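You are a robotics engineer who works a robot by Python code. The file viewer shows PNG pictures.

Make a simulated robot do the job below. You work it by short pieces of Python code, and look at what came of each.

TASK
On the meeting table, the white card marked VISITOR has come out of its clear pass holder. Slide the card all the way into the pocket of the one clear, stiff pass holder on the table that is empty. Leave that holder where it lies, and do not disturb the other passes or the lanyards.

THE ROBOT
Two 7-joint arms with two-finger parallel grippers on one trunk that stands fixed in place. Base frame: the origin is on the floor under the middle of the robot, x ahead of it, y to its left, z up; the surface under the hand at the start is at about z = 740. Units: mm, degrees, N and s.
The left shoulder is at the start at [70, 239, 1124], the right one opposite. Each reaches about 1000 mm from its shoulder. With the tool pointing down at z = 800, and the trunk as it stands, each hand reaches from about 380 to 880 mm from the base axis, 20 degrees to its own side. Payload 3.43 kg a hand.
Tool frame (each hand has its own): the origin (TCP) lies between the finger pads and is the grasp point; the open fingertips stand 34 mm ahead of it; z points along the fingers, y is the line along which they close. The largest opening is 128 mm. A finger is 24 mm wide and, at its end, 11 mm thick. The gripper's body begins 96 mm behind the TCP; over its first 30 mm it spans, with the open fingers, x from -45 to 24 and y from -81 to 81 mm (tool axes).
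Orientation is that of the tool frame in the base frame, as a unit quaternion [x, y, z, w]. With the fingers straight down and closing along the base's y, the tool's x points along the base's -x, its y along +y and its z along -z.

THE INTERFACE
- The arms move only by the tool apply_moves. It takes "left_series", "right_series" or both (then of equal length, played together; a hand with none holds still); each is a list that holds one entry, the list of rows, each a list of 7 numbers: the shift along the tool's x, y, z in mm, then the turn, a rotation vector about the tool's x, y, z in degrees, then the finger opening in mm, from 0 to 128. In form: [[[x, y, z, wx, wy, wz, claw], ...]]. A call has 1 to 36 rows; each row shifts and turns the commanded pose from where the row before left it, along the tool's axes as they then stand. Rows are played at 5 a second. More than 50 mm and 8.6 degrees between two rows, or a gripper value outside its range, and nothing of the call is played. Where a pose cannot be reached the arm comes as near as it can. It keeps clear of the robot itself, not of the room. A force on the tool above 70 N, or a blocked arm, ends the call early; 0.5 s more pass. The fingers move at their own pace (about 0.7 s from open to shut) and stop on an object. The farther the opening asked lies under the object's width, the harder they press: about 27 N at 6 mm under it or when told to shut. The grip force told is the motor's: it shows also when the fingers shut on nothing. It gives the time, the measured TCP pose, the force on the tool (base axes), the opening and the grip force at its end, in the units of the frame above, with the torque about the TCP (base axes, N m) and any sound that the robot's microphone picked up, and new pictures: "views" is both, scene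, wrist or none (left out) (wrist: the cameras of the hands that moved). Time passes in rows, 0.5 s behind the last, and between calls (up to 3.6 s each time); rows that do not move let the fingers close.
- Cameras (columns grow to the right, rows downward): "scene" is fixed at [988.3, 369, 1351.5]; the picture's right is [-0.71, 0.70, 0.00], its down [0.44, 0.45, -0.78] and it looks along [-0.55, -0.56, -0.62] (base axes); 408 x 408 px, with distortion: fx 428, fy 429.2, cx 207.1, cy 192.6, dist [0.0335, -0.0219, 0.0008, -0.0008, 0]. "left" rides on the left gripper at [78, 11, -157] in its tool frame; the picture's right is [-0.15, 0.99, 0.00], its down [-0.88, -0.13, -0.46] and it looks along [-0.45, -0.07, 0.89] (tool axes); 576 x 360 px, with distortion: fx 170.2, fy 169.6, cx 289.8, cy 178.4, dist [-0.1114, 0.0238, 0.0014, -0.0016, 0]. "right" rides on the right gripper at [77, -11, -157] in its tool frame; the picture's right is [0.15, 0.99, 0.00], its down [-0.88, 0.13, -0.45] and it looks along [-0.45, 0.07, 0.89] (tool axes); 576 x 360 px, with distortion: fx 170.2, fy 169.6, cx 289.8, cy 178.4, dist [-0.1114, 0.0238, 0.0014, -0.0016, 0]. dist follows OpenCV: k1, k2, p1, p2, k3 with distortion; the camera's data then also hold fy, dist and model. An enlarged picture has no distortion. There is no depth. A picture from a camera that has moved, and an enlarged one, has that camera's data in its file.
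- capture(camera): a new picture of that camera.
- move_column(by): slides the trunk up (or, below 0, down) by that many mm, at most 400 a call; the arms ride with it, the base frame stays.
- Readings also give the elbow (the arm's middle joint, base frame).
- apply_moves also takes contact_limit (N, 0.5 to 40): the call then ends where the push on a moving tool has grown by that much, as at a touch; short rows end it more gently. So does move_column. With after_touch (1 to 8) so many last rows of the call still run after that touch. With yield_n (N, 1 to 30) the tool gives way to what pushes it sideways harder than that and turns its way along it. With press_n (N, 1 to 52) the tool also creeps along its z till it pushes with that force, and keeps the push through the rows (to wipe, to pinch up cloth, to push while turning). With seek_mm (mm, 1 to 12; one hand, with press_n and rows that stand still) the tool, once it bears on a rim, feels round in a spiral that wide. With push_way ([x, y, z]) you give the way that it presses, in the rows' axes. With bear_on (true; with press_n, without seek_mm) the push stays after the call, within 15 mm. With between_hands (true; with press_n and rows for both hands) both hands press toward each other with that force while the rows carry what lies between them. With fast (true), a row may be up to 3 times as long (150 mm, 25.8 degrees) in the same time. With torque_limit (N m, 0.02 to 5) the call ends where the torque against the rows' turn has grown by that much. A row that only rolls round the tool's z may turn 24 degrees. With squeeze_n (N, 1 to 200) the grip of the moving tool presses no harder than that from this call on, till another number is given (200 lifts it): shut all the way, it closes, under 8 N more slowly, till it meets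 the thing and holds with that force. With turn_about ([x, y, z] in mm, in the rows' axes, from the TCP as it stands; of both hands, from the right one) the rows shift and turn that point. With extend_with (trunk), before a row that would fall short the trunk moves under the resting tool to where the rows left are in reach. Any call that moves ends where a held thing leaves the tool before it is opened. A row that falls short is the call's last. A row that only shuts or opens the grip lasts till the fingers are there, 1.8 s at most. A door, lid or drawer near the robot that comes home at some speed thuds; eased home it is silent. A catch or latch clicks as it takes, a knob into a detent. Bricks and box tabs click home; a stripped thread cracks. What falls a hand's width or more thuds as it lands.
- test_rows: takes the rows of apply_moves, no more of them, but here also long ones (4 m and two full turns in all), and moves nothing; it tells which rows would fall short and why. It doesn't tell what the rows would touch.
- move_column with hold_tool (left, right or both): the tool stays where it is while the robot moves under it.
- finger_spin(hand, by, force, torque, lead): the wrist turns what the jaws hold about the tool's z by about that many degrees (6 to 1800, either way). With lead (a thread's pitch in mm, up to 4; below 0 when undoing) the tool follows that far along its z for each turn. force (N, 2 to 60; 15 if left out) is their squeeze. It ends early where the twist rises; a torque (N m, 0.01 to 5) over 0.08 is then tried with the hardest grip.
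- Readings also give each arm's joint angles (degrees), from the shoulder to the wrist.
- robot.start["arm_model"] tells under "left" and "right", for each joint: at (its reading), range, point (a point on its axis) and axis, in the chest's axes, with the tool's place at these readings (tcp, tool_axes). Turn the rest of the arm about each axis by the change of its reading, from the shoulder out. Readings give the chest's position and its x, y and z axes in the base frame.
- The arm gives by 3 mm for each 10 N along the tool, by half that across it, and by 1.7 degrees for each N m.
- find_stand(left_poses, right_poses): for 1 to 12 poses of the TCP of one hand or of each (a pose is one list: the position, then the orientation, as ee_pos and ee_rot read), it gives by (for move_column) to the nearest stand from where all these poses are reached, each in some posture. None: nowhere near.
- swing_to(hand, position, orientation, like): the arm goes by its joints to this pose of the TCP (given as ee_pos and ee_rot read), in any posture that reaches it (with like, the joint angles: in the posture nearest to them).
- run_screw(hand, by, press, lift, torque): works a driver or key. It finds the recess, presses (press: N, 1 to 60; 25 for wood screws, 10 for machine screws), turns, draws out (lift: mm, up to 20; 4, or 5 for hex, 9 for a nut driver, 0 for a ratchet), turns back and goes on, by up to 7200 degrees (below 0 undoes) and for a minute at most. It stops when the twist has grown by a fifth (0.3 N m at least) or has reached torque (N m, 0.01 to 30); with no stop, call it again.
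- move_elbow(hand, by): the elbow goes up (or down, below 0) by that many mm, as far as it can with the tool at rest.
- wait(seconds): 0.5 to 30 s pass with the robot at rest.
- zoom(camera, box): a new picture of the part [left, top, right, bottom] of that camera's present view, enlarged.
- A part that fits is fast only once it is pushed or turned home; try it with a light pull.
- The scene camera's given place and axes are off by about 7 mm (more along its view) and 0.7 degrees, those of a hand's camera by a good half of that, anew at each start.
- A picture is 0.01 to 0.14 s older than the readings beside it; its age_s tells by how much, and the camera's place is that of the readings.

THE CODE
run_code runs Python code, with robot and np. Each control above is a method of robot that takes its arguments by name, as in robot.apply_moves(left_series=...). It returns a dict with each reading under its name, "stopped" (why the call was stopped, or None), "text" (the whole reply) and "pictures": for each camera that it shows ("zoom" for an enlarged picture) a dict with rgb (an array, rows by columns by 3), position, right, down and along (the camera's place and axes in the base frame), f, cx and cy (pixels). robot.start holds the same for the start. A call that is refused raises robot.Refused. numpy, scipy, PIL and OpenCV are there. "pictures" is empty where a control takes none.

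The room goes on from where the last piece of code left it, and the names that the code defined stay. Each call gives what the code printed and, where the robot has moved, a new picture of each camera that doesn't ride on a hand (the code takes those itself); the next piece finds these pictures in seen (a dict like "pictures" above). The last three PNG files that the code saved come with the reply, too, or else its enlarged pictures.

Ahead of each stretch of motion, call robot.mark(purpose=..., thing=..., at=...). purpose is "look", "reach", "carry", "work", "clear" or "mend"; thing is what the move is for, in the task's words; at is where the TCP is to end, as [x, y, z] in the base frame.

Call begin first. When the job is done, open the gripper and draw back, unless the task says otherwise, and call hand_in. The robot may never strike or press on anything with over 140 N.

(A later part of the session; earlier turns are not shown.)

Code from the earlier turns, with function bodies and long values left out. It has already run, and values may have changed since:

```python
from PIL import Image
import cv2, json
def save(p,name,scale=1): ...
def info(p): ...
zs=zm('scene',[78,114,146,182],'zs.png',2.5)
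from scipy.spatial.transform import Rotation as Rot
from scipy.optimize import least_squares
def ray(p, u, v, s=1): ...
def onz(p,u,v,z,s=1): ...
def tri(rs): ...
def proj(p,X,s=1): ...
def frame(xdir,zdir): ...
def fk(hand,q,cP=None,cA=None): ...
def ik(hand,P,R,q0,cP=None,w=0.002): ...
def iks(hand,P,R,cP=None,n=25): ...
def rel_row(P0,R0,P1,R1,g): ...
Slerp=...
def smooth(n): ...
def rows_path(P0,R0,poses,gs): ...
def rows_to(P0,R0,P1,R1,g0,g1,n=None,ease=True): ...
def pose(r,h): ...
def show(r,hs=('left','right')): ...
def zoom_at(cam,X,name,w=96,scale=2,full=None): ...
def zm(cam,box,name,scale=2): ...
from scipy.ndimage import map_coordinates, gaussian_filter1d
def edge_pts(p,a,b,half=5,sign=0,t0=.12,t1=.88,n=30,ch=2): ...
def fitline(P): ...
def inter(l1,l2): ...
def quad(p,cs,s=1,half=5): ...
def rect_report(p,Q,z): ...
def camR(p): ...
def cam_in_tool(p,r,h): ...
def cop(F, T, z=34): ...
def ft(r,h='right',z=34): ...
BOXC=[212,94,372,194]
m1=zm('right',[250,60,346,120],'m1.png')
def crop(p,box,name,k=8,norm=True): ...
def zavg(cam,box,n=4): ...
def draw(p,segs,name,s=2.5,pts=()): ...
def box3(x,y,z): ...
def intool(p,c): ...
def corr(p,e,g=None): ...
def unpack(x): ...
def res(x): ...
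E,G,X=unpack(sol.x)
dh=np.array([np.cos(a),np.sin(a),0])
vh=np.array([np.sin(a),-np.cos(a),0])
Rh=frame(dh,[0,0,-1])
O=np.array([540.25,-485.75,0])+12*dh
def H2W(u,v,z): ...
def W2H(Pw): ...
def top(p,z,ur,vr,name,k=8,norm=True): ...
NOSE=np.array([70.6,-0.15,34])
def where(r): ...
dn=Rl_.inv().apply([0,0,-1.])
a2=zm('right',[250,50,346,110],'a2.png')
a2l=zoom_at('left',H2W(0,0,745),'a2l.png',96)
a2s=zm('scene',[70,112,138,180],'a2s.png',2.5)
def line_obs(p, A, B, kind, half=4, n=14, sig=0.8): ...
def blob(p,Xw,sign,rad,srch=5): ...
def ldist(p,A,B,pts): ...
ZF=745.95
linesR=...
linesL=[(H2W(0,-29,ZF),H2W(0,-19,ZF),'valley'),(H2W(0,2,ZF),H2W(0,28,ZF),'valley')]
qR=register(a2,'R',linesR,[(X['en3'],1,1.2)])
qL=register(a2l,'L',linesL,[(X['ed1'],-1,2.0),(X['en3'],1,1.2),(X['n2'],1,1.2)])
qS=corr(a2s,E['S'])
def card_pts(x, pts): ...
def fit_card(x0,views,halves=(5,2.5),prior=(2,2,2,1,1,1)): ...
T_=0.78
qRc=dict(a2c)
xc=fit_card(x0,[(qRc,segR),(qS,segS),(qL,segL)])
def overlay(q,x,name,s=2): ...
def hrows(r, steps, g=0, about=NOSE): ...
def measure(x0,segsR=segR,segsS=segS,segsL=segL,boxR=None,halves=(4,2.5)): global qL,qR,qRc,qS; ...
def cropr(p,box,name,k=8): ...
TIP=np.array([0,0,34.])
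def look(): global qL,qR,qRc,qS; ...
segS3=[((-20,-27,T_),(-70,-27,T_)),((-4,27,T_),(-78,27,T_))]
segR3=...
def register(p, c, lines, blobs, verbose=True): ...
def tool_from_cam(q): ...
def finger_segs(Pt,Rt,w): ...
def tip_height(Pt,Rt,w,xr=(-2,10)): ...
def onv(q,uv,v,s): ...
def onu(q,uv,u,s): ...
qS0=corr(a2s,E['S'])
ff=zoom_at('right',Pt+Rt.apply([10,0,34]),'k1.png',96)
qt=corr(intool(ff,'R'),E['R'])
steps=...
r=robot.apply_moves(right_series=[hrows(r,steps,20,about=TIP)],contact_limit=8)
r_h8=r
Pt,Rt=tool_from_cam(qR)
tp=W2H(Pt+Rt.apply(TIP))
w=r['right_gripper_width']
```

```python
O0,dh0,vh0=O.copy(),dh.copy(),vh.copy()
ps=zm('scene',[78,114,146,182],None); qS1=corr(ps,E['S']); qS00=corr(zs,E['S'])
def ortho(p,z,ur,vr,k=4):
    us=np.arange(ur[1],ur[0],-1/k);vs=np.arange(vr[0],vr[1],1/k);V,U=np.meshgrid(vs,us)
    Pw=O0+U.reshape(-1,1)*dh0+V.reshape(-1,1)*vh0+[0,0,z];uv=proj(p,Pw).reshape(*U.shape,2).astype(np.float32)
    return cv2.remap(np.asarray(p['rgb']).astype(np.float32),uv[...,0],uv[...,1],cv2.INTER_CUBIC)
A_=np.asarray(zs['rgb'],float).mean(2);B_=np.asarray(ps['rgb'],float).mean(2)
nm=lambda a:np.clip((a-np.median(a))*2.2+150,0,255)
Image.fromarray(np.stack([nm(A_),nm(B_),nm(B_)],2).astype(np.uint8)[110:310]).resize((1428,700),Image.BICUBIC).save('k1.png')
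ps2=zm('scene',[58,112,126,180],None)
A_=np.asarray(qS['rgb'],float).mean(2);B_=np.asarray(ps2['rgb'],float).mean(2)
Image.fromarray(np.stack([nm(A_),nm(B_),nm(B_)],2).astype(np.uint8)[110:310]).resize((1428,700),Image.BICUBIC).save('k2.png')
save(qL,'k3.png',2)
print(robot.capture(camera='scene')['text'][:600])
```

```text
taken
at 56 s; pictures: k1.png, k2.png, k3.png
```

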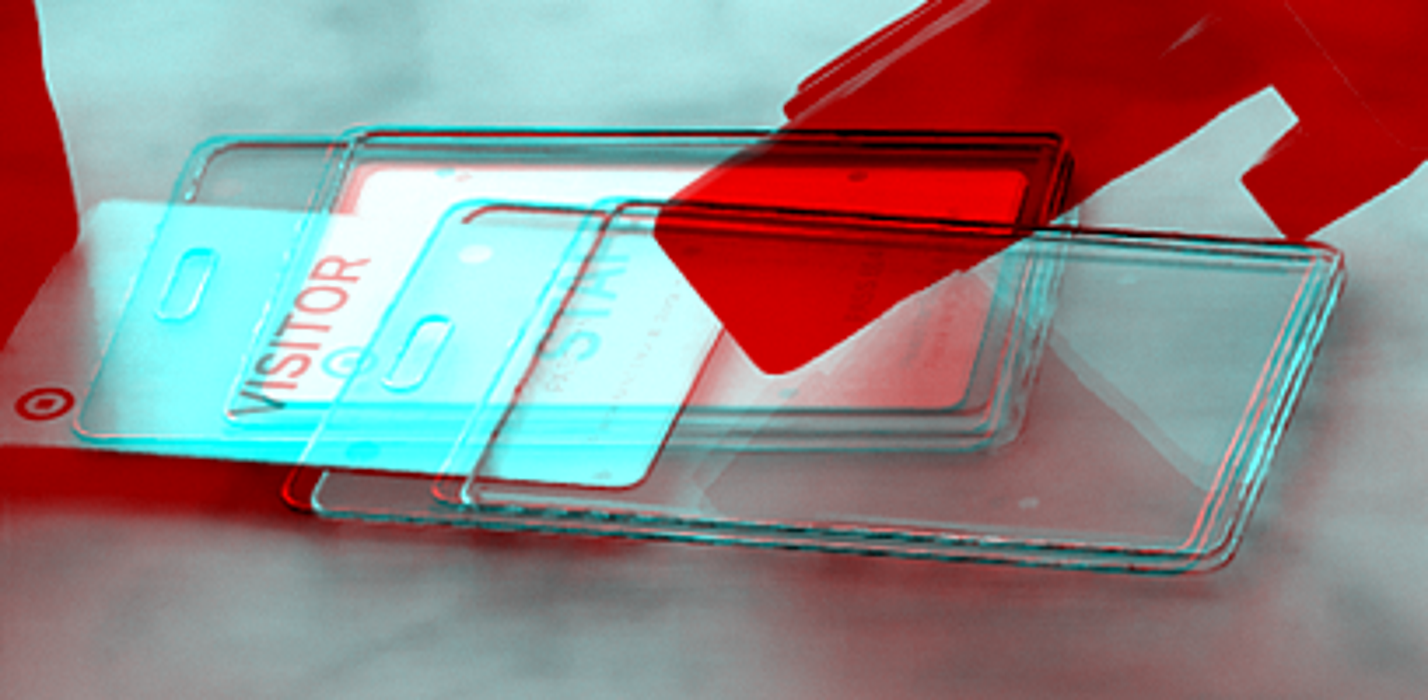

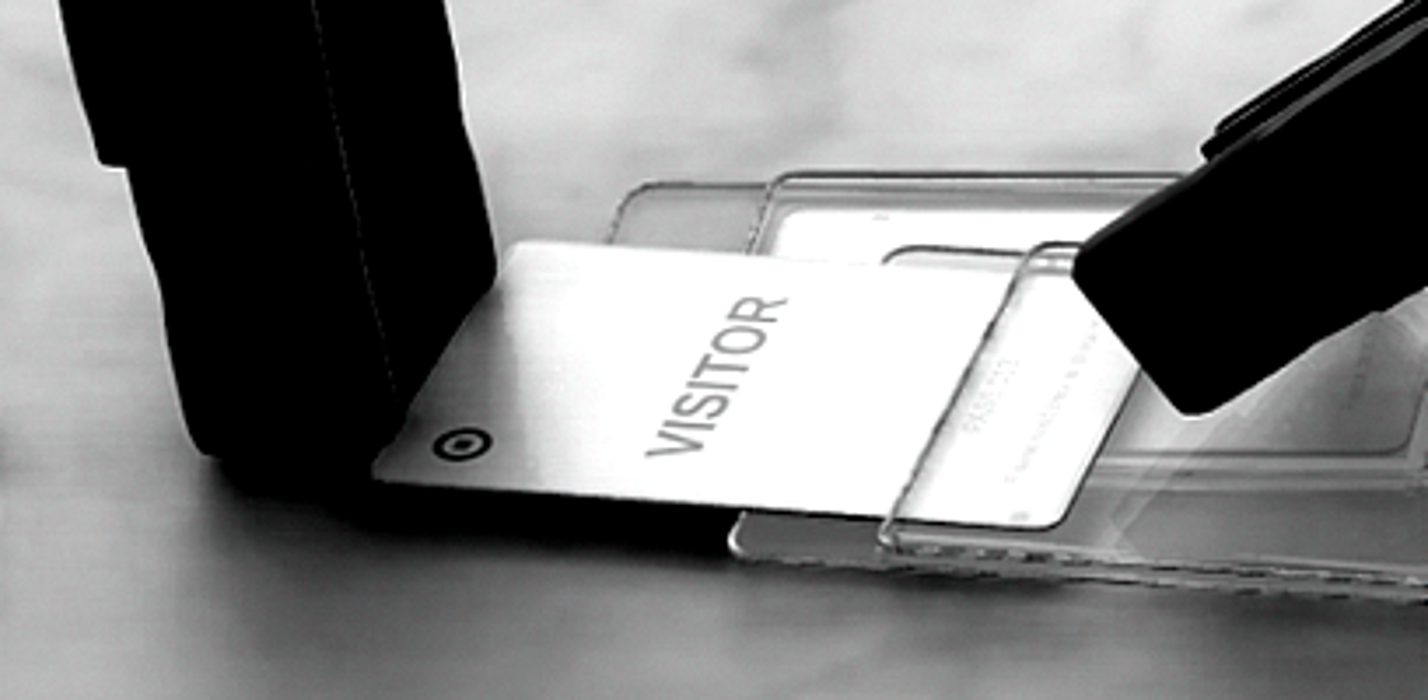

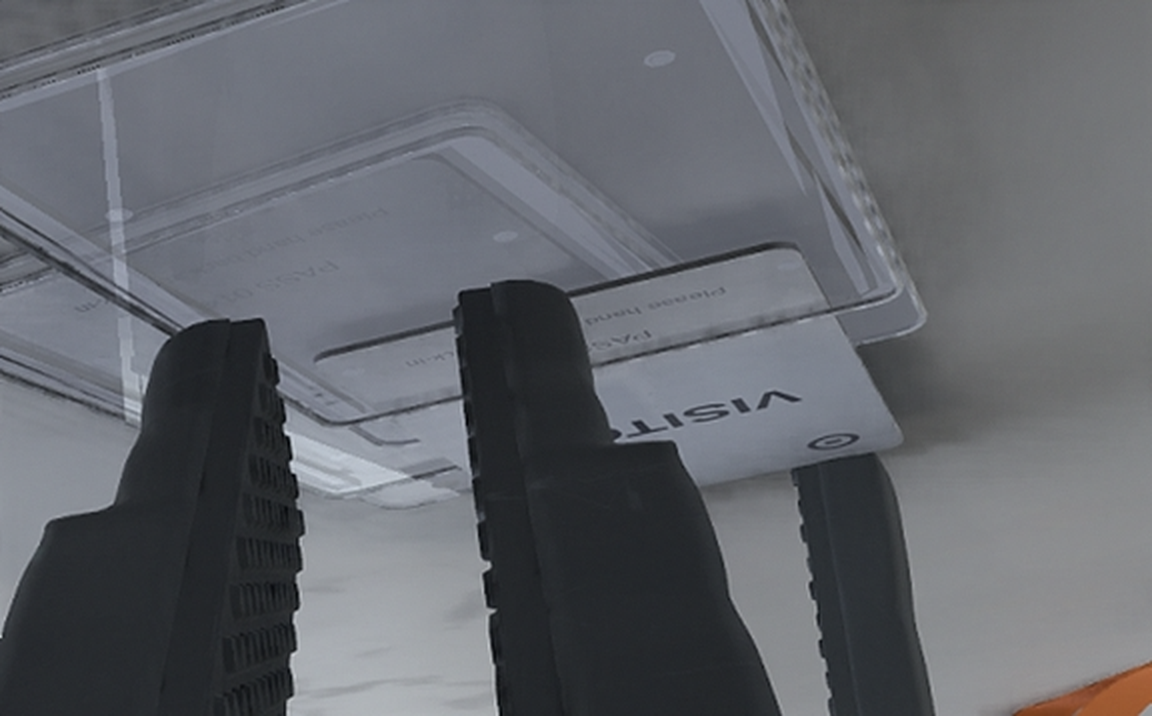

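```python
def hp(p):
    im=np.asarray(p['rgb'],float).mean(2); return cv2.GaussianBlur(im,(0,0),.9)-cv2.GaussianBlur(im,(0,0),3.5)
def grid(ur,vr,k=2):
    U,V=np.meshgrid(np.arange(*ur,1/k),np.arange(*vr,1/k));return np.stack([U.ravel(),V.ravel()],1)
UV_E=np.r_[grid((-22,95),(30,39)),grid((87,95),(-30,30))]
UV_S=np.r_[grid((-59,-5),(-60,-44))]
def planar(q,UV,z,x0=(0,0,0)):
    def Wp(x):
        a=np.radians(x[2]);u=x[0]+UV[:,0]*np.cos(a)-UV[:,1]*np.sin(a);v=x[1]+UV[:,0]*np.sin(a)+UV[:,1]*np.cos(a)
        return O0+u[:,None]*dh0+v[:,None]*vh0+[0,0,z]
    def samp(im,q,x):
        uv=proj(q,Wp(x));s=map_coordinates(im,[uv[:,1],uv[:,0]],order=1);s=np.clip(s,-12,12);return (s-s.mean())/s.std()
    ref=samp(hp(zs),qS00,(0,0,0));im=hp(q)
    from scipy.optimize import minimize
    best=min((minimize(lambda x:-np.mean(ref*samp(im,q,x)),np.array(x0)+d,method='Nelder-Mead',options=dict(initial_simplex=np.array(x0)+d+np.r_[np.zeros((1,3)),np.eye(3)*.5])) for d in ([0,0,0],[1.5,0,0],[1,.5,-.7],[3,.5,-.7],[-1,0,0])),key=lambda s:s.fun)
    print('planar',best.x,round(-best.fun,2));return best.x
def set_frame(x):
    global O,dh,vh,Rh,linesR,linesL
    a=np.radians(x[2]);O=O0+x[0]*dh0+x[1]*vh0;dh=dh0*np.cos(a)+vh0*np.sin(a);vh=-dh0*np.sin(a)+vh0*np.cos(a);Rh=frame(dh,[0,0,-1])
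    linesR=[(H2W(0,-28,ZF),H2W(0,28,ZF),'ridge'),(H2W(4,-33.9,ZF),H2W(24,-33.9,ZF),'ridge'),(H2W(4,33.7,ZF),H2W(36,33.7,ZF),'ridge')]
    linesL=[(H2W(0,-29,ZF),H2W(0,-19,ZF),'valley'),(H2W(0,2,ZF),H2W(0,28,ZF),'valley')]
xe=planar(qS1,UV_E,745,(2.8,.6,-.8)); xs=planar(qS1,UV_S,742,(2.8,.6,-.8))
set_frame(xe); look(); where(r_h8)
Pt,Rt=tool_from_cam(qR);tp=W2H(Pt+Rt.apply(TIP));print('tips by cam',tp); tip_height(Pt,Rt,w,(4,9))
segR3=[((0,8,T_),(0,22,T_)),((-42,-27.1,T_),(-80,-27.1,T_)),((-25,27.1,T_),(-80,27.1,T_)),((-85.7,-8,T_),(-85.7,8,T_))]
segS3=[((-58,-27,T_),(-80,-27,T_)),((-4,27,T_),(-78,27,T_))]
x5=fit_card(np.array([20.3,-.5,744.1,0,0,0.8]),[(qRc,segR3[1:]),(qR,segR3[:1]),(qS,segS3)])
overlay(qS,x5,'o1.png',2.5); overlay(qRc,x5,'o2.png',2)
crop(qS,[40,165,170,260],'k2.png',9)
```

```text
planar [ 3.29  0.93 -0.97] 0.48
planar [ 2.83  0.7  -0.64] 0.94
R g [-1.24  0.6  -1.2   0.03  0.05 -0.04] rms 0.62
nose [ -7.22  -1.31 741.92] tips [-77.82  -2.32 742.3 ] rot [ 0.11 -0.3   0.95] | left edge [ 35.76 -14.97 745.22] ly -0.0016
tips by cam [-75.48  -1.95 740.3 ]
tip z scene 742.32 left 740.33
card nose u,v,z [ 21.4   -0.68 744.69] roll,pitch,yaw [-0.24 -0.65  1.1 ] res [-0.89, 0.41, -1.38, 0.21, 0.24, 0.41]
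at 56 s; pictures: o1.png, o2.png, k2.png
```

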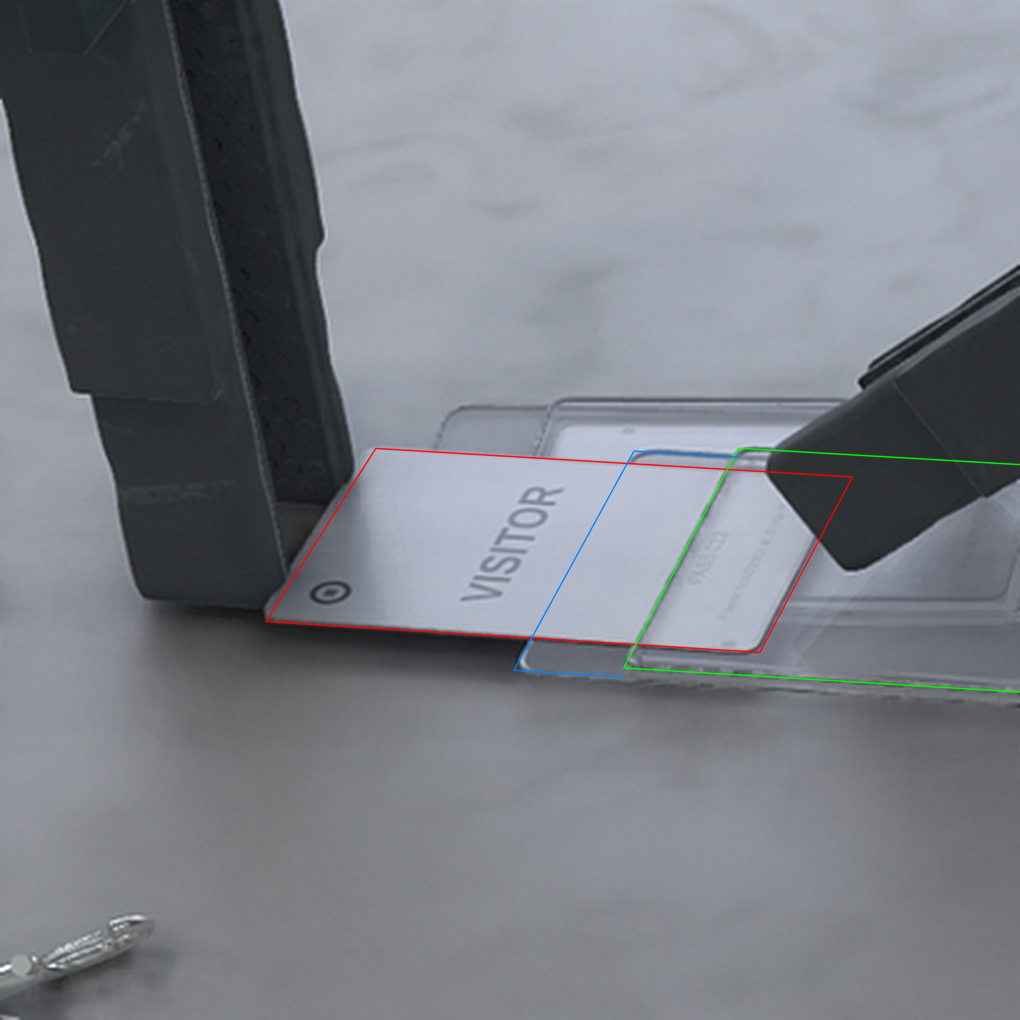

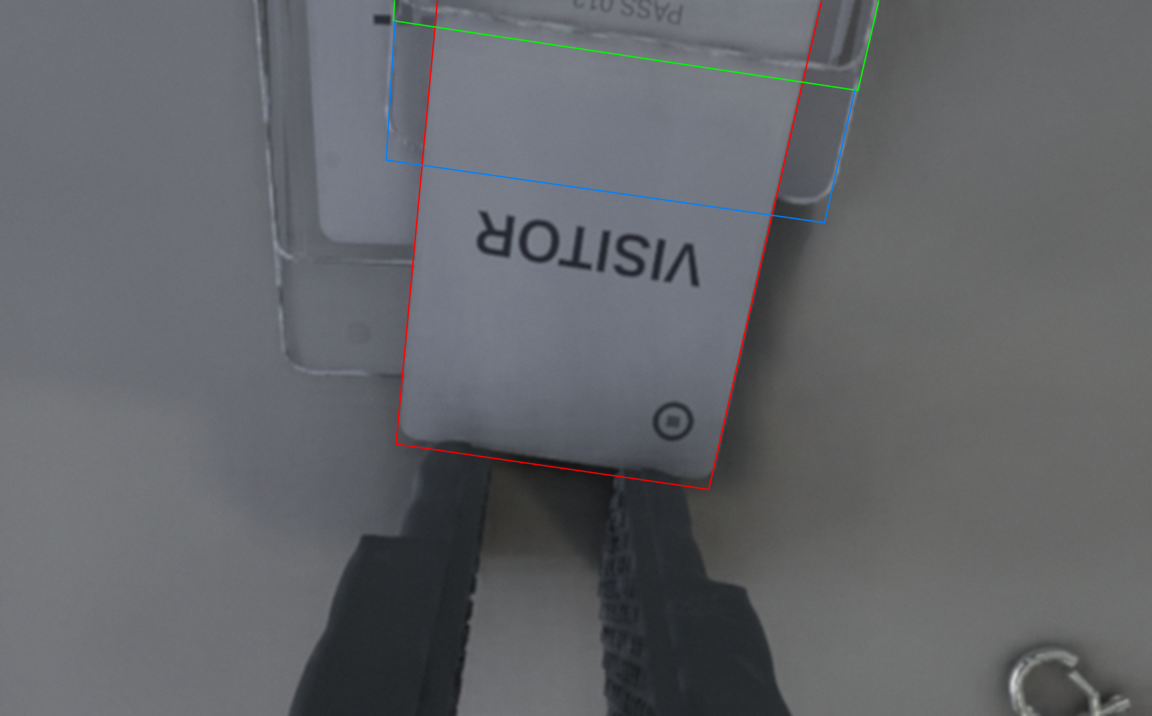

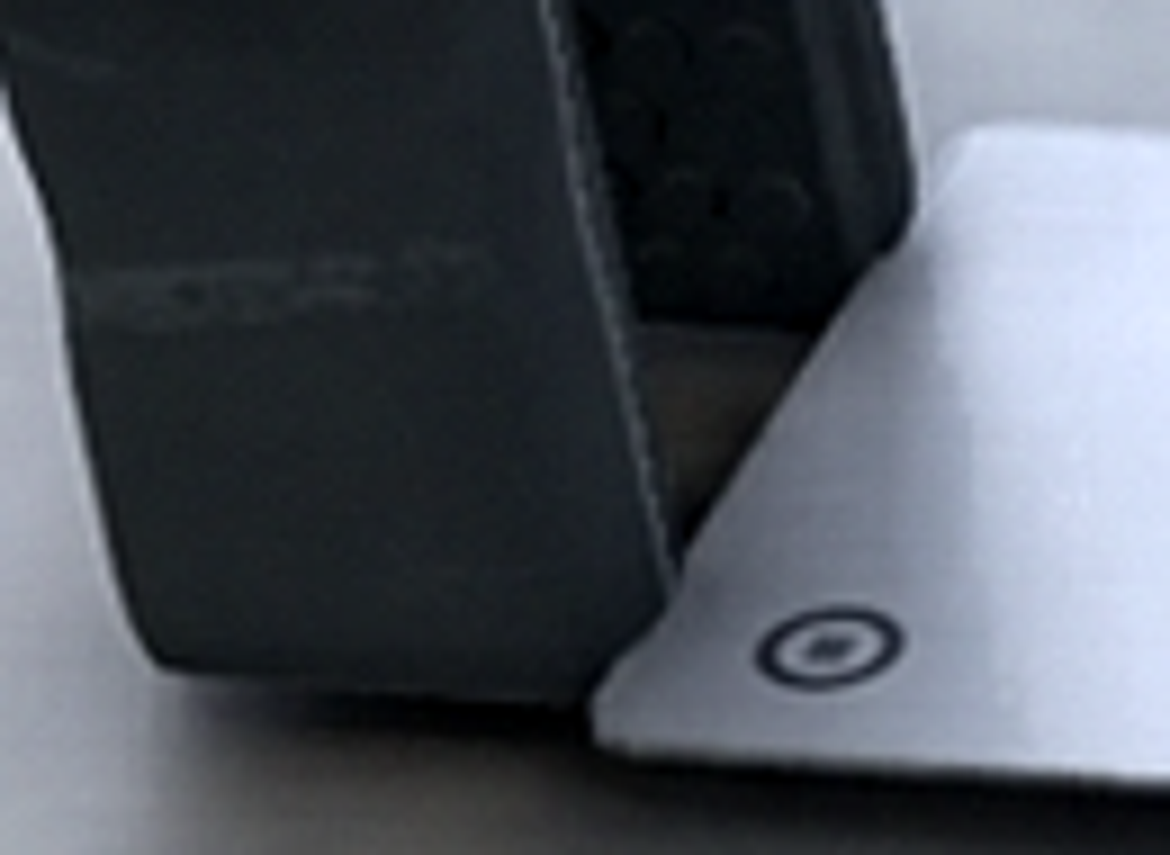

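```python
from scipy.optimize import minimize
UV_R=np.r_[grid((-22,24),(28.7,38),3),grid((-22,22),(-38,-30.7),3)]
qm1=corr(m1,E['R'],G['r2'])
def hp2(p):
    im=np.asarray(p['rgb'],float).mean(2); return cv2.GaussianBlur(im,(0,0),1.3)-cv2.GaussianBlur(im,(0,0),5)
def regR(p,verbose=True):
    z=np.where(UV_R[:,0]>-1.5,ZF,743.8)[:,None]*np.array([0,0,1.])
    W0=O0+UV_R[:,:1]*dh0+UV_R[:,1:]*vh0+z;W1=O+UV_R[:,:1]*dh+UV_R[:,1:]*vh+z
    def samp(im,q,W):
        uv=proj(q,W);s=np.clip(map_coordinates(im,[uv[:,1],uv[:,0]],order=1),-10,20);return (s-s.mean())/s.std()
    ref=samp(hp2(m1),qm1,W0);im=hp2(p);sig=np.array([.8,.8,.8,.12,.12,.12])
    f=lambda g:-np.mean(ref*samp(im,corr(p,E['R'],g*sig),W1))+0.001*np.sum(g**2)
    g0=min((np.array([a,b,-1,0,0,0.]) for a in np.arange(-3,3.1,.5) for b in np.arange(-3,3.1,.5)),key=f)
    s=minimize(f,g0,method='BFGS',options=dict(eps=.02,maxiter=60))
    if verbose: print('regR',s.x*sig,round(-s.fun,2))
    return corr(p,E['R'],s.x*sig)
def look(sbox=[58,112,126,180]):
    global qR,qL,qS,qRc,Pt,Rt,tp
    pr=zoom_at('right',H2W(2,0,745),None,104); pl=zoom_at('left',H2W(0,0,745),None,96); ps=zm('scene',sbox,None)
    qR=regR(pr); qL=register(pl,'L',linesL,[],False); qS=corr(ps,E['S'])
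    qRc=dict(zm('right',BOXC,None)); qRc.update({k:qR[k] for k in ('position','right','down','along')})
    Pt,Rt=tool_from_cam(qR);tp=W2H(Pt+Rt.apply(TIP));print('tips by cam',tp,'rot',np.degrees((Rh.inv()*Rt).as_rotvec()))
    save(qRc,'vr.png',2);save(pl,'vl.png',2);save(ps,'vs.png',2.5)
# calibration on the stored in-grip state
set_frame((0,0,0)); qR=register(a2,'R',linesR,[(X['en3'],1,1.2)]); qL=register(a2l,'L',linesL,[(X['ed1'],-1,2.0)]); qS=qS0
Pt,Rt=tool_from_cam(qR); print(W2H(Pt+Rt.apply(TIP))); tip_height(Pt,Rt,53.5,(-8,10)); print('card bottom at tips',xc[2]+70*np.radians(1.1),'at front',xc[2]+59*np.radians(1.1))
crop(a2s,[0,135,90,185],'k1.png',12); cropr(a2l,[430,220,530,285],'k2.png',11)
set_frame(xe); look(); tip_height(Pt,Rt,w,(4,9))
x5=fit_card(np.array([19.5,-.5,744.1,0,0,0.8]),[(qRc,segR3[1:]),(qR,segR3[:1]),(qS,segS3)])
for n_ in ('k1.png','k2.png'): Image.open(n_).copy().save(n_)
overlay(qRc,x5,'o2.png',2)
```

```text
R g [-0.03  1.05 -1.15  0.04  0.   -0.03] rms 0.23
L g [-0.64 -0.67  0.39 -0.03  0.04 -0.06] rms 0.37
[-81.52  -0.54 750.98]
tip z scene 752.97 left 752.55
card bottom at tips 752.730605142307 at front 752.5194203028157
regR [-0.37 -1.22 -0.17  0.02 -0.11  0.11] 0.79
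tips by cam [-77.78  -1.86 741.5 ] rot [-0.13 -0.26  0.73]
tip z scene 742.75 left 742.04
card nose u,v,z [ 20.21  -0.95 744.44] roll,pitch,yaw [-0.1  -0.19  0.72] res [-0.19, 0.11, -0.26, 0.08, 0.09, 0.16]
at 56 s; pictures: k1.png, k2.png, o2.png
```

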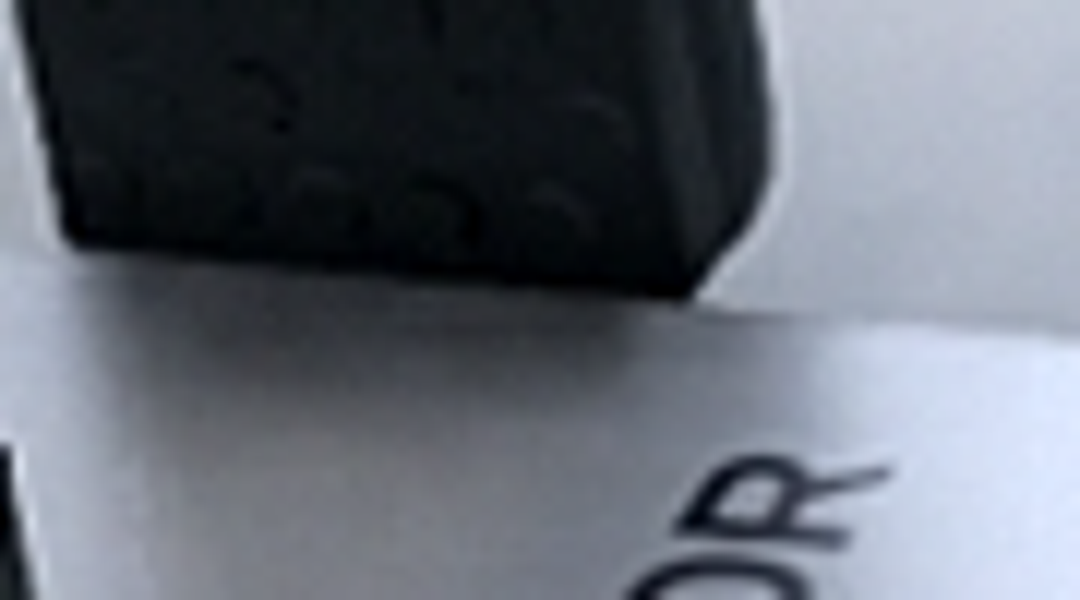

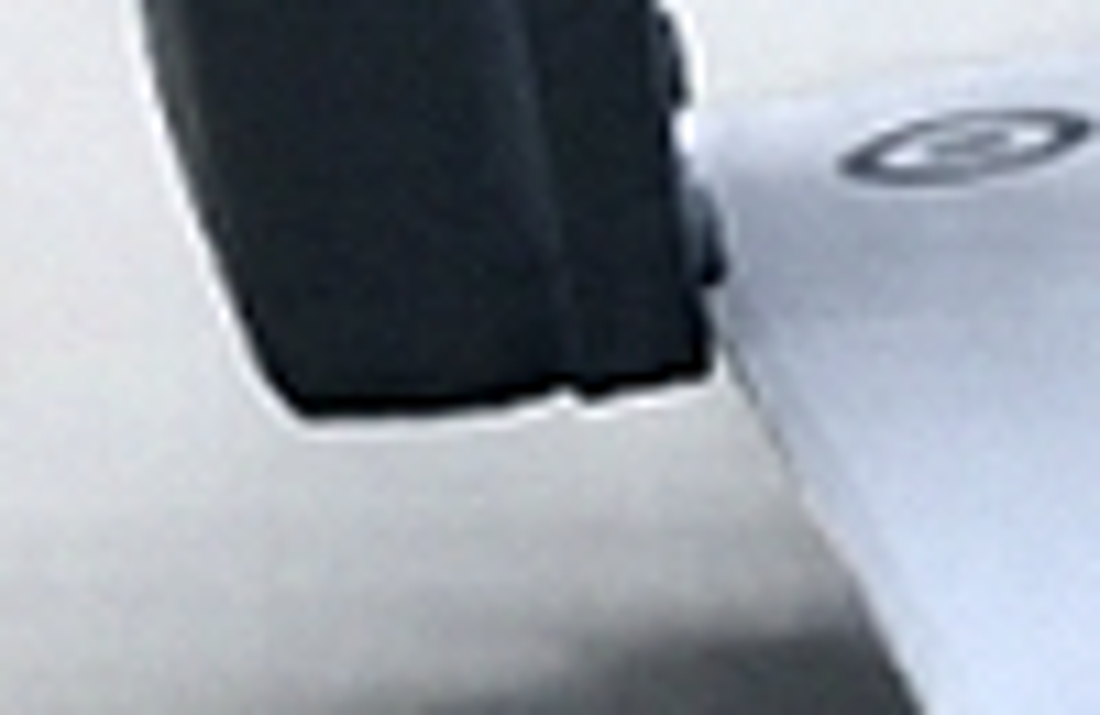

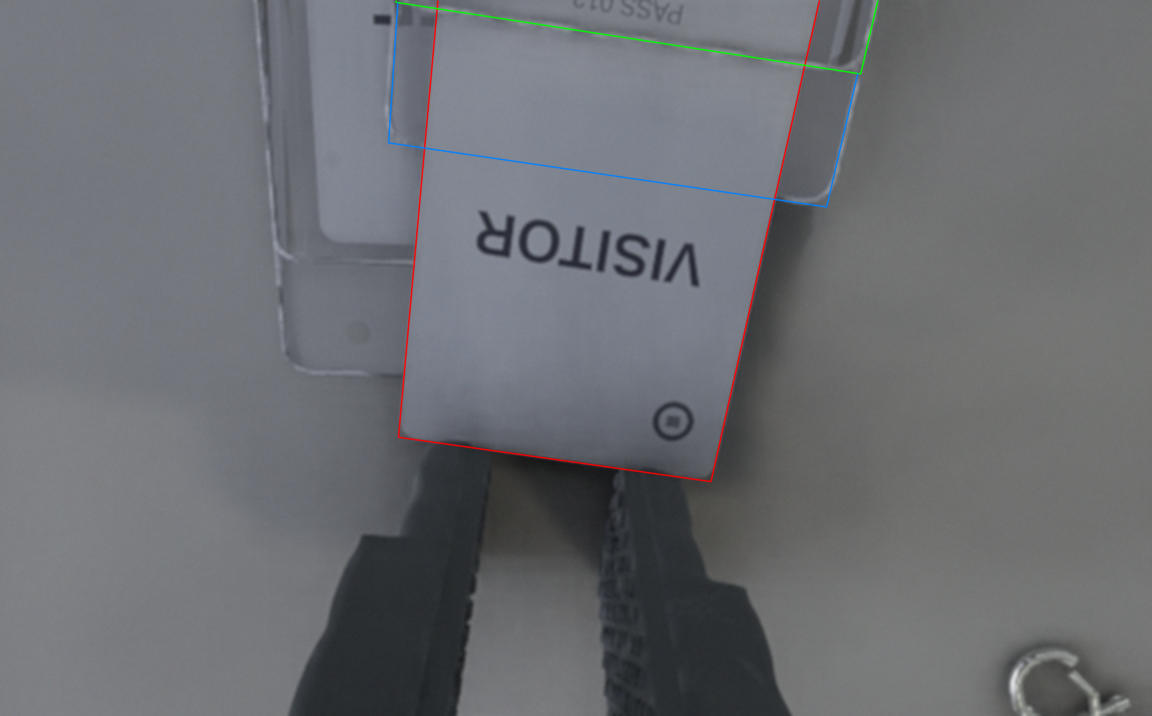

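```python
def hrows(r,steps,g=0,about=NOSE):
    P,R=pose(r,'right');N0=P+R.apply(about);poses=[]
    for s_ in steps:
        du,dv,dz,dp=s_[:4];dy=s_[4] if len(s_)>4 else 0
        R1=Rot.from_rotvec([0,0,-np.radians(dy)])*Rot.from_rotvec(-vh*np.radians(dp))*R
        poses.append((N0+du*dh+dv*vh+[0,0,dz]-R1.apply(about),R1))
    return rows_path(P,R,poses,g if hasattr(g,'__len__') else [g]*len(poses))
FRONT=np.array([12,0,34.])
steps=[(28*t,0.7*t,0,0,-0.6*t) for t in np.linspace(0,1,11)[1:]]
r=robot.apply_moves(right_series=[hrows(r_h8,steps,20,about=FRONT)],contact_limit=4); show(r); where(r); ft(r); r_h9=r
def stack():
    global xe,xs
    q=corr(zm('scene',[78,114,146,182],None),E['S']); xe=planar(q,UV_E,745,xe); xs=planar(q,UV_S,742,xs); set_frame(xe)
UV_S=np.r_[grid((-30,0),(-60,-46))]
stack(); look(); w=r['right_gripper_width']; tip_height(Pt,Rt,w,(4,9))
```

```text
t 58.2 stopped stopped in row 7 (right hand): the force on the tool changed by as much as was asked; the commanded pose now lies on the row's line, as far along as the tool got chest [3.4, -2.8, 1015.2]
  left [ 490.1 -438.   776.2] x [-0.2369, 0.5899, -0.772] z [0.2854, -0.7173, -0.6357] F [-1.0, 0.3, 12.8] T [-0.21, -0.11, -0.03] w 17.8 0.1 q [81.2, -19.1, -95.0, 82.5, -134.0, 47.5, -130.8]
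  right [ 571.3 -523.1  777. ] x [-0.6282, 0.778, -0.0053] z [0.0019, -0.0053, -1.0] F [-0.7, 0.1, 1.0] T [0.03, -0.01, -0.03] w 21.1 0.1 q [85.6, 69.9, -84.1, 94.5, 88.2, -91.7, 75.6]
nose [  6.57  -0.35 742.62] tips [-64.03  -1.36 743.  ] rot [ 0.11 -0.3   0.95] | left edge [ 35.84 -14.9  745.32] ly -0.0016
   toolF [ 0.51 -0.48 -1.  ] T [-26.47  17.11  30.11] cop [-0.3  42.83]
planar [ 3.62  2.03 -2.57] 0.23
planar [ 4.56  2.11 -2.61] 0.96
regR [ 2.39 -0.65  0.32 -0.01 -0.05 -0.  ] 0.52
tips by cam [-66.74  -5.02 741.61] rot [-0.05 -0.21  2.56]
tip z scene 742.78 left 742.93
at 58 s; pictures: scene, vr.png, vl.png, vs.png
```

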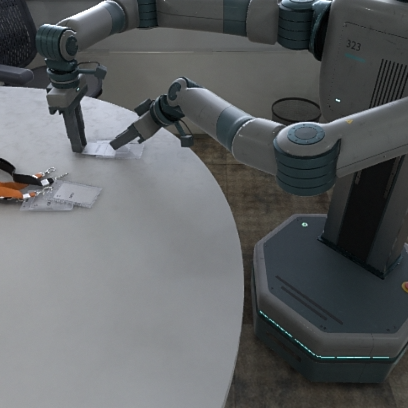

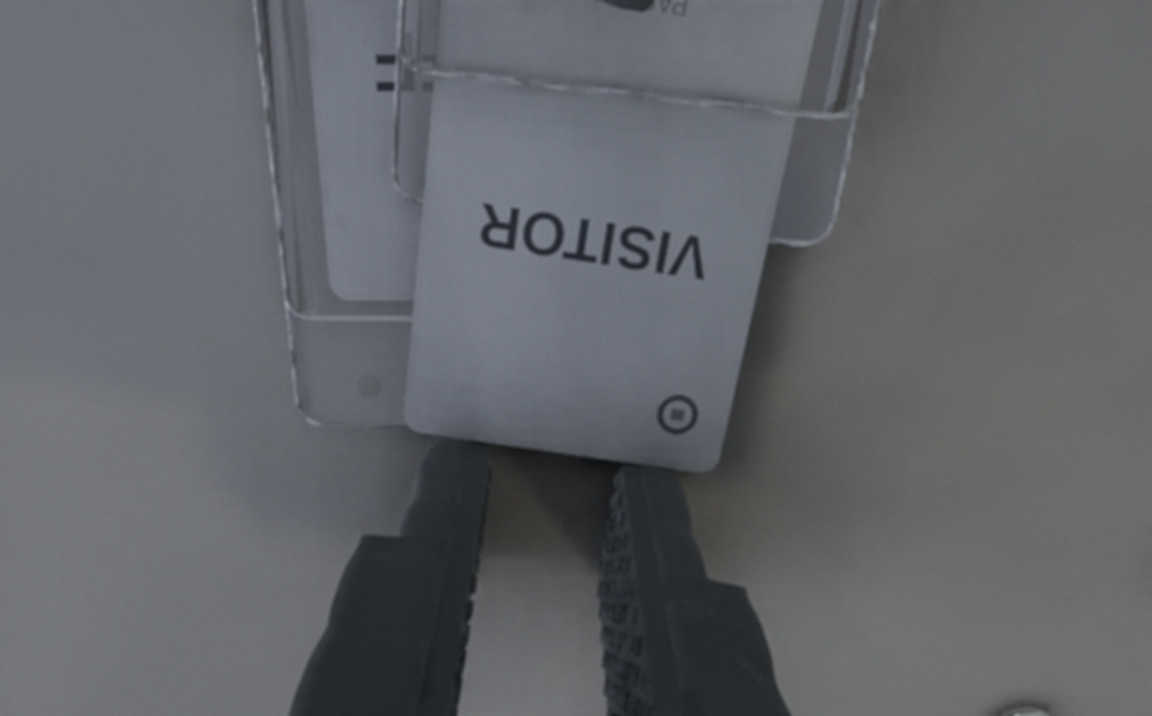

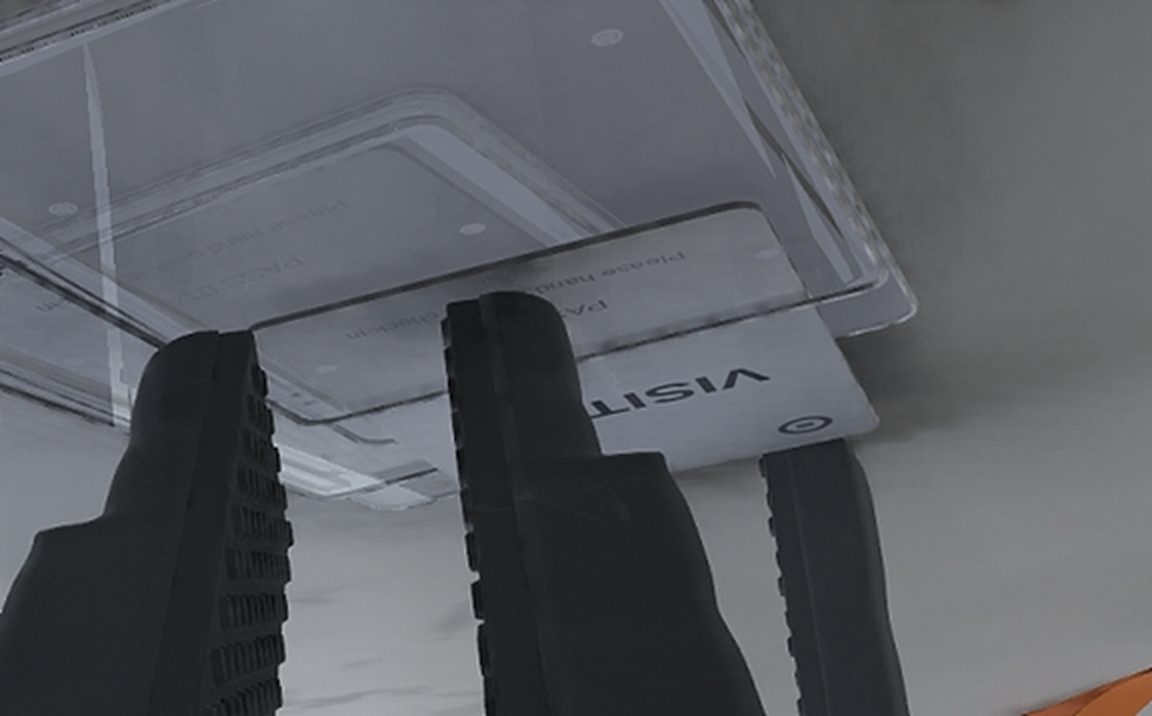

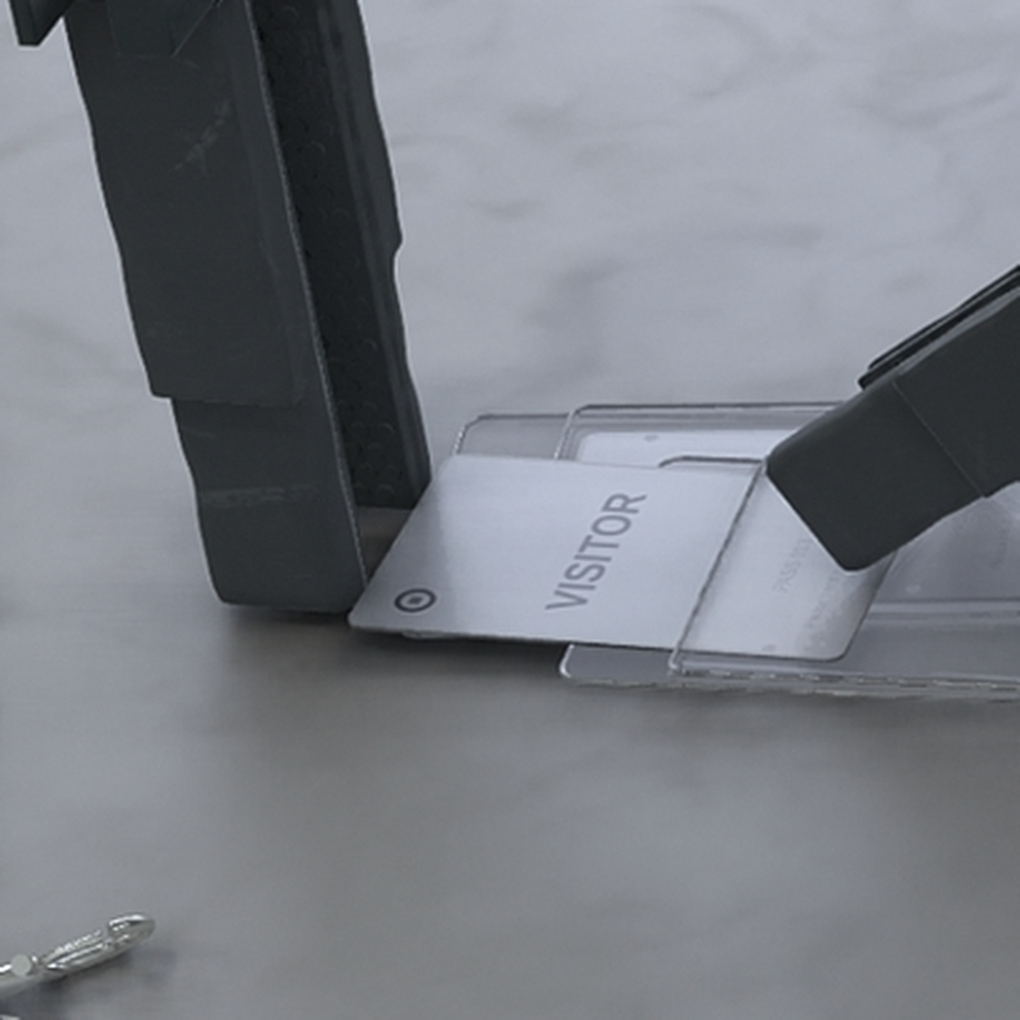

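```python
UV_S=np.r_[grid((-59,0),(-60,-42))]
xe=np.array([8.5,2.5,-3.]);xs=np.array([8.3,2.3,-2.7]); stack(); look(); tip_height(Pt,Rt,w,(4,9)); where(r_h9)
segR3=[((0,12,T_),(0,22,T_)),((-50,-27.1,T_),(-80,-27.1,T_)),((-34,27.1,T_),(-80,27.1,T_)),((-85.7,-8,T_),(-85.7,8,T_))]
segS3=[((-66,-27,T_),(-80,-27,T_)),((-4,27,T_),(-70,27,T_))]
x6=fit_card(np.array([28.5,-.5,744.1,0,0,1.8]),[(qRc,segR3[1:]),(qS,segS3)])
overlay(qRc,x6,'o2.png',2); overlay(qS,x6,'o1.png',2.5)
pw=dict(zm('right',[210,10,390,130],None)); pw.update({k:qR[k] for k in ('position','right','down','along')}); top(pw,745,(-25,80),(-65,45),'t1.png',9)
print(r_h9['text'][-700:])
```

```text
planar [ 9.74  1.78 -2.63] 0.41
planar [ 8.42  1.68 -2.16] 0.94
regR [ 0.77  1.14  0.29  0.01 -0.03 -0.02] 0.78
tips by cam [-70.34  -5.17 741.55] rot [-0.05 -0.18  2.64]
tip z scene 742.66 left 741.72
nose [  0.17  -1.3  742.62] tips [-70.36  -4.37 743.  ] rot [ 0.11 -0.3   2.61] | left edge [ 29.86 -14.99 745.32] ly -0.0016
card nose u,v,z [ 28.91  -0.7  744.19] roll,pitch,yaw [ 0.02 -0.09  2.34] res [-0.26, 0.16, 0.02, 0.06, 0.07]
5, 951.6]
right_ee_pos: [571.3, -523.1, 777.0]
right_ee_rot: [0.431, 0.902, -0.002, 0.002]
right_ft_force: [-0.7, 0.1, 1.0]
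right_ft_torque: [0.03, -0.01, -0.03]
right_gripper_width: 21.1
right_gripper_force: 0.1
right_joint angles: [85.6, 69.9, -84.1, 94.5, 88.2, -91.7, 75.6]
right_elbow: [248.5, -631.4, 1003.9]
right joints allow a turn about the tool's z of: [90.0, -240.0]
trunk travel left (down, up): [-495.0, 445.0]
chest position: [3.4, -2.8, 1015.2]
chest axes: [[1.0, 0.0, -0.0028], [0.0, 1.0, 0.0022], [0.0028, -0.0022, 1.0]]
stopped in row 7 (right hand): the force on the tool changed by as much as was asked; the commanded pose now lies on the row's line, as far along as the tool got
at 58 s; pictures: o2.png, o1.png, t1.png
```

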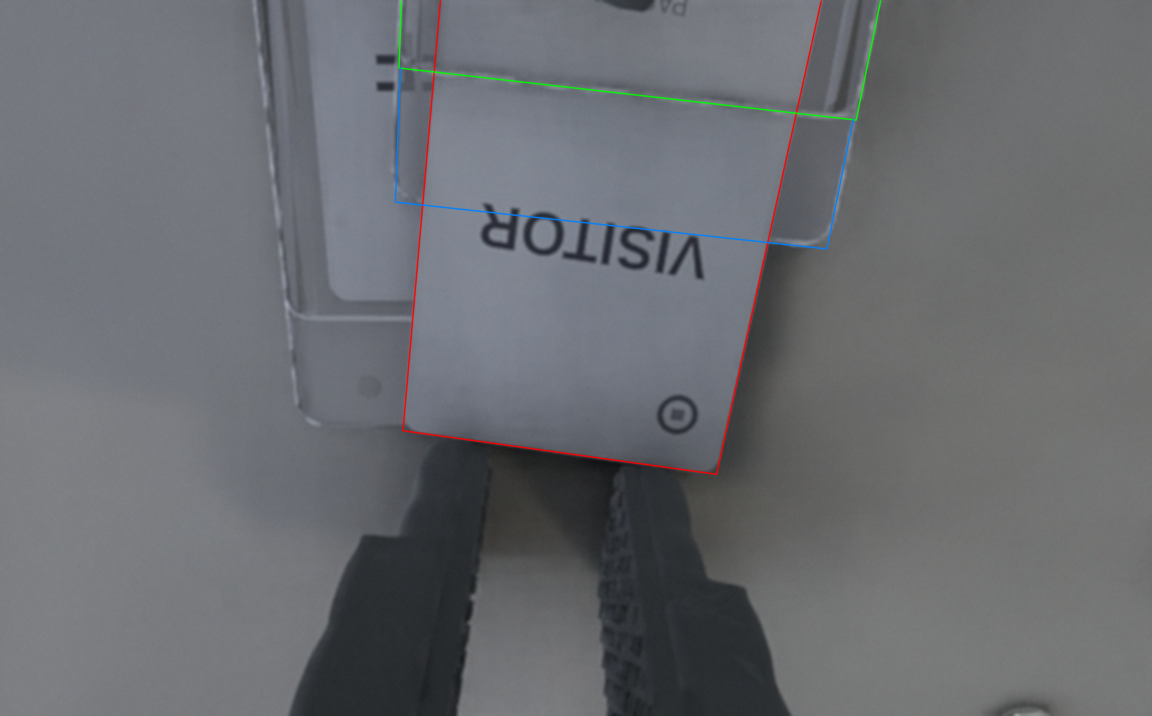

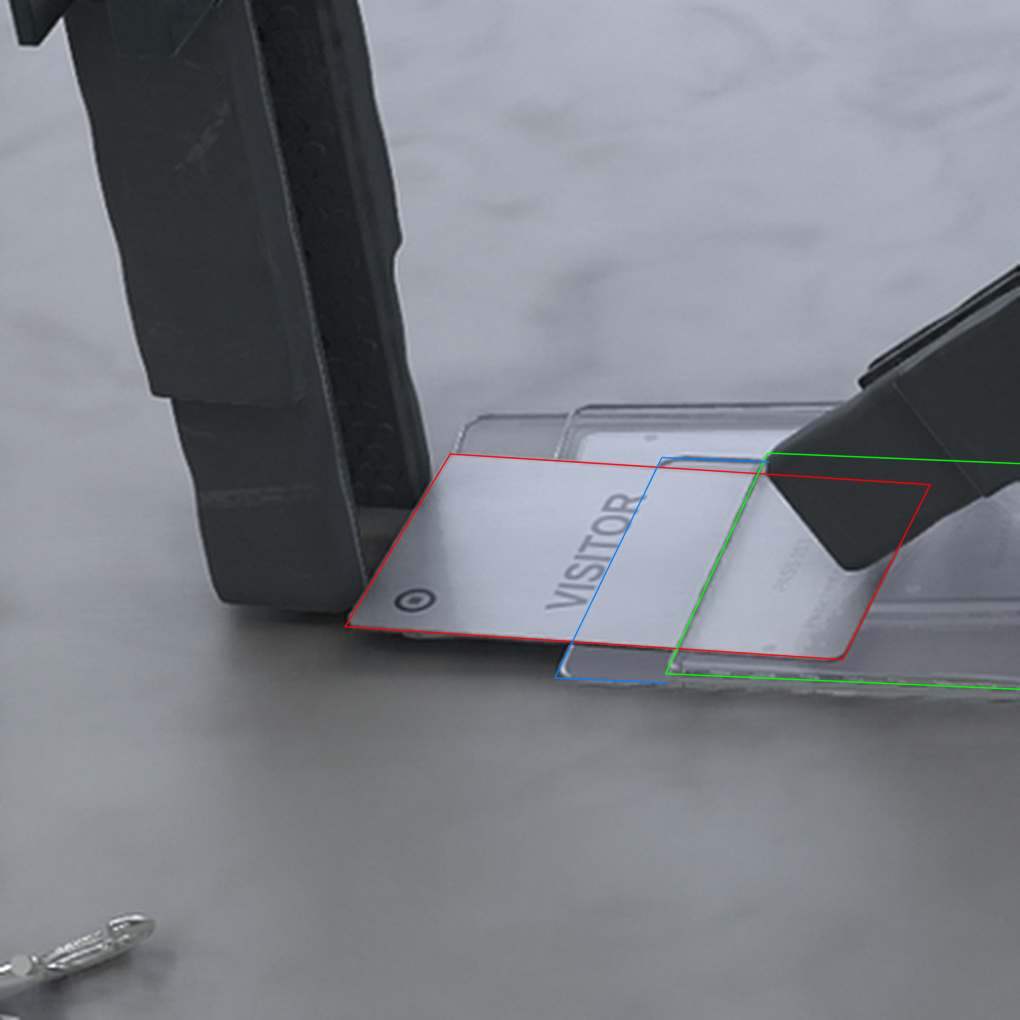

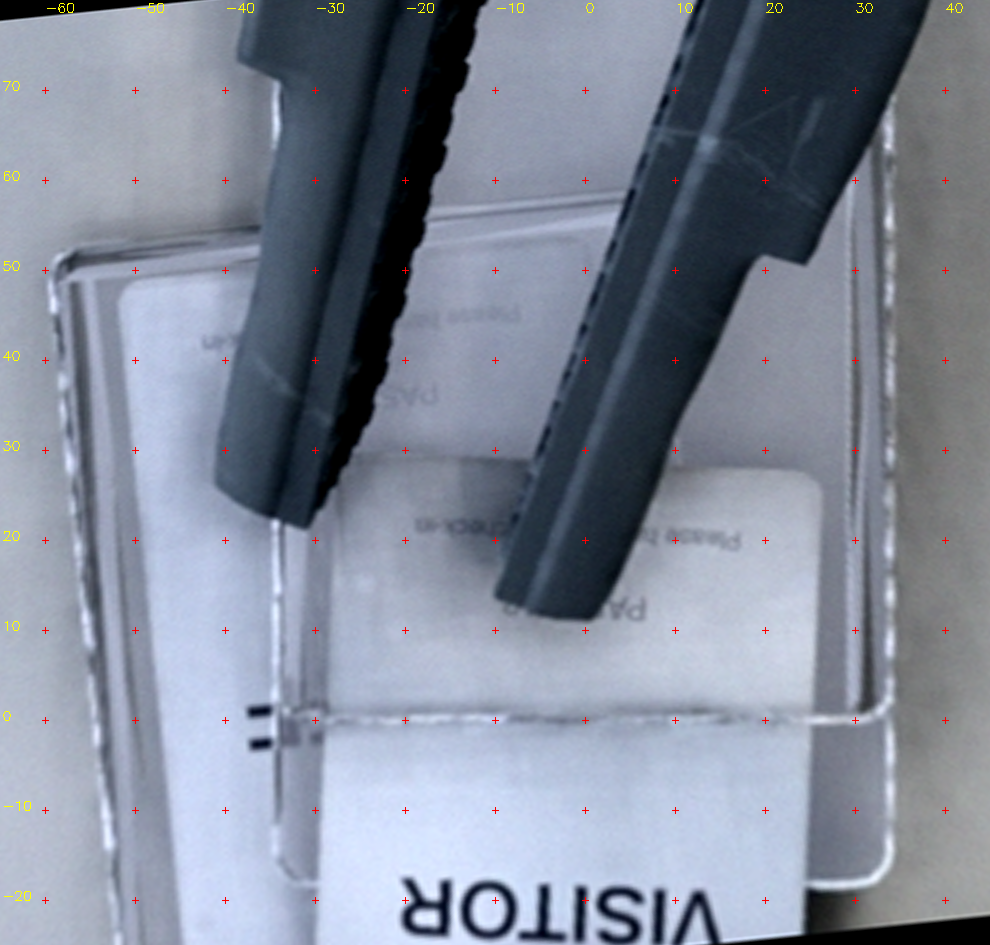

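```python
Pl_,Rl_=pose(r_h9,'left'); EDGE=np.array([12,0,34.])
t=np.radians(53); Rl2=frame(dh,-dh*np.sin(t)+np.array([0,0,-1])*np.cos(t))
e0=W2H(Pl_+Rl_.apply(EDGE)); sl=Slerp([0,1],Rot.concatenate([Rl_,Rl2]))
fr=[0,0,0.03,0.15,0.35,0.6,0.82,0.96,1,1]; dzs=[2,5,9,12,13,13,12,10,7,4]; gs=[18,18,24,45,65,84,84,84,84,84]
poses=[(H2W(e0[0]+(77-e0[0])*f,e0[1]*(1-f),e0[2]+z)-sl(f).apply(EDGE),sl(f)) for f,z in zip(fr,dzs)]
rowsL=rows_path(Pl_,Rl_,poses,gs)
# also test the later poses (down, and holder back at its first place)
Rl3=frame(dh0,-dh0*np.sin(t)+np.array([0,0,-1])*np.cos(t))
ext=poses+[(H2W(77,0,740)-Rl2.apply(EDGE),Rl2),(O0+72*dh0+[0,0,740]-Rl3.apply(EDGE),Rl3)]
tr=robot.test_rows(left_series=[rows_path(Pl_,Rl_,ext,gs+[84,84])])['text'];print(tr)
for P_,R_ in ext[-2:]: print(ik('left',P_,R_,np.array(r_h9['left_joint angles']),np.array(r_h9['chest position'])))
if 'every row is in reach' in tr:
    robot.mark(purpose='mend',thing='empty pass holder (grip its sides so it cannot slide)',at=ext[-2][0].tolist())
    r=robot.apply_moves(left_series=[rowsL]); show(r); r_h10=r
    stack(); where(r); look([78,114,146,182])
    lw=zoom_at('left',H2W(60,0,745),'vl.png',130)
```

```text
every row is in reach
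(array([  75.58,  -19.3 ,  -95.08,   94.64, -153.82,   71.58, -105.73]), np.float64(3.630881310884979e-05), np.float64(2.197575676679101e-05))
(array([  76.01,  -19.14,  -94.75,   91.85, -152.18,   66.98, -109.16]), np.float64(3.147260678186018e-05), np.float64(2.020679403009881e-05))
t 60.6 stopped None chest [3.5, -3.1, 1014.1]
  left [ 465.8 -394.2  774.8] x [-0.4013, 0.4578, -0.7934] z [0.5314, -0.5891, -0.6087] F [0.5, 0.1, -0.3] T [-0.01, -0.02, -0.01] w 83.9 0.0 q [78.2, -19.7, -95.8, 95.3, -152.1, 71.9, -103.9]
  right [ 571.9 -523.4  775.9] x [-0.6282, 0.778, -0.0027] z [0.0009, -0.0027, -1.0] F [-0.3, 0.5, -1.3] T [0.01, -0.01, -0.05] w 21.1 0.1 q [85.7, 69.9, -84.1, 94.6, 88.2, -91.8, 75.6]
planar [ 6.18  0.36 -3.69] 0.15
planar [-0.66 -0.12 -1.  ] 0.55
nose [  3.12   0.62 741.71] tips [-67.34  -3.75 741.9 ] rot [ 0.06 -0.15  3.67] | left edge [ 79.99   5.53 744.58] ly 0.0069
regR [ 0.39 -0.36 -3.   -0.01  0.   -0.06] 0.12
tips by cam [-66.99  -4.18 738.05] rot [-0.02 -0.11  3.68]
at 61 s; pictures: scene, vr.png, vs.png, vl.png
```

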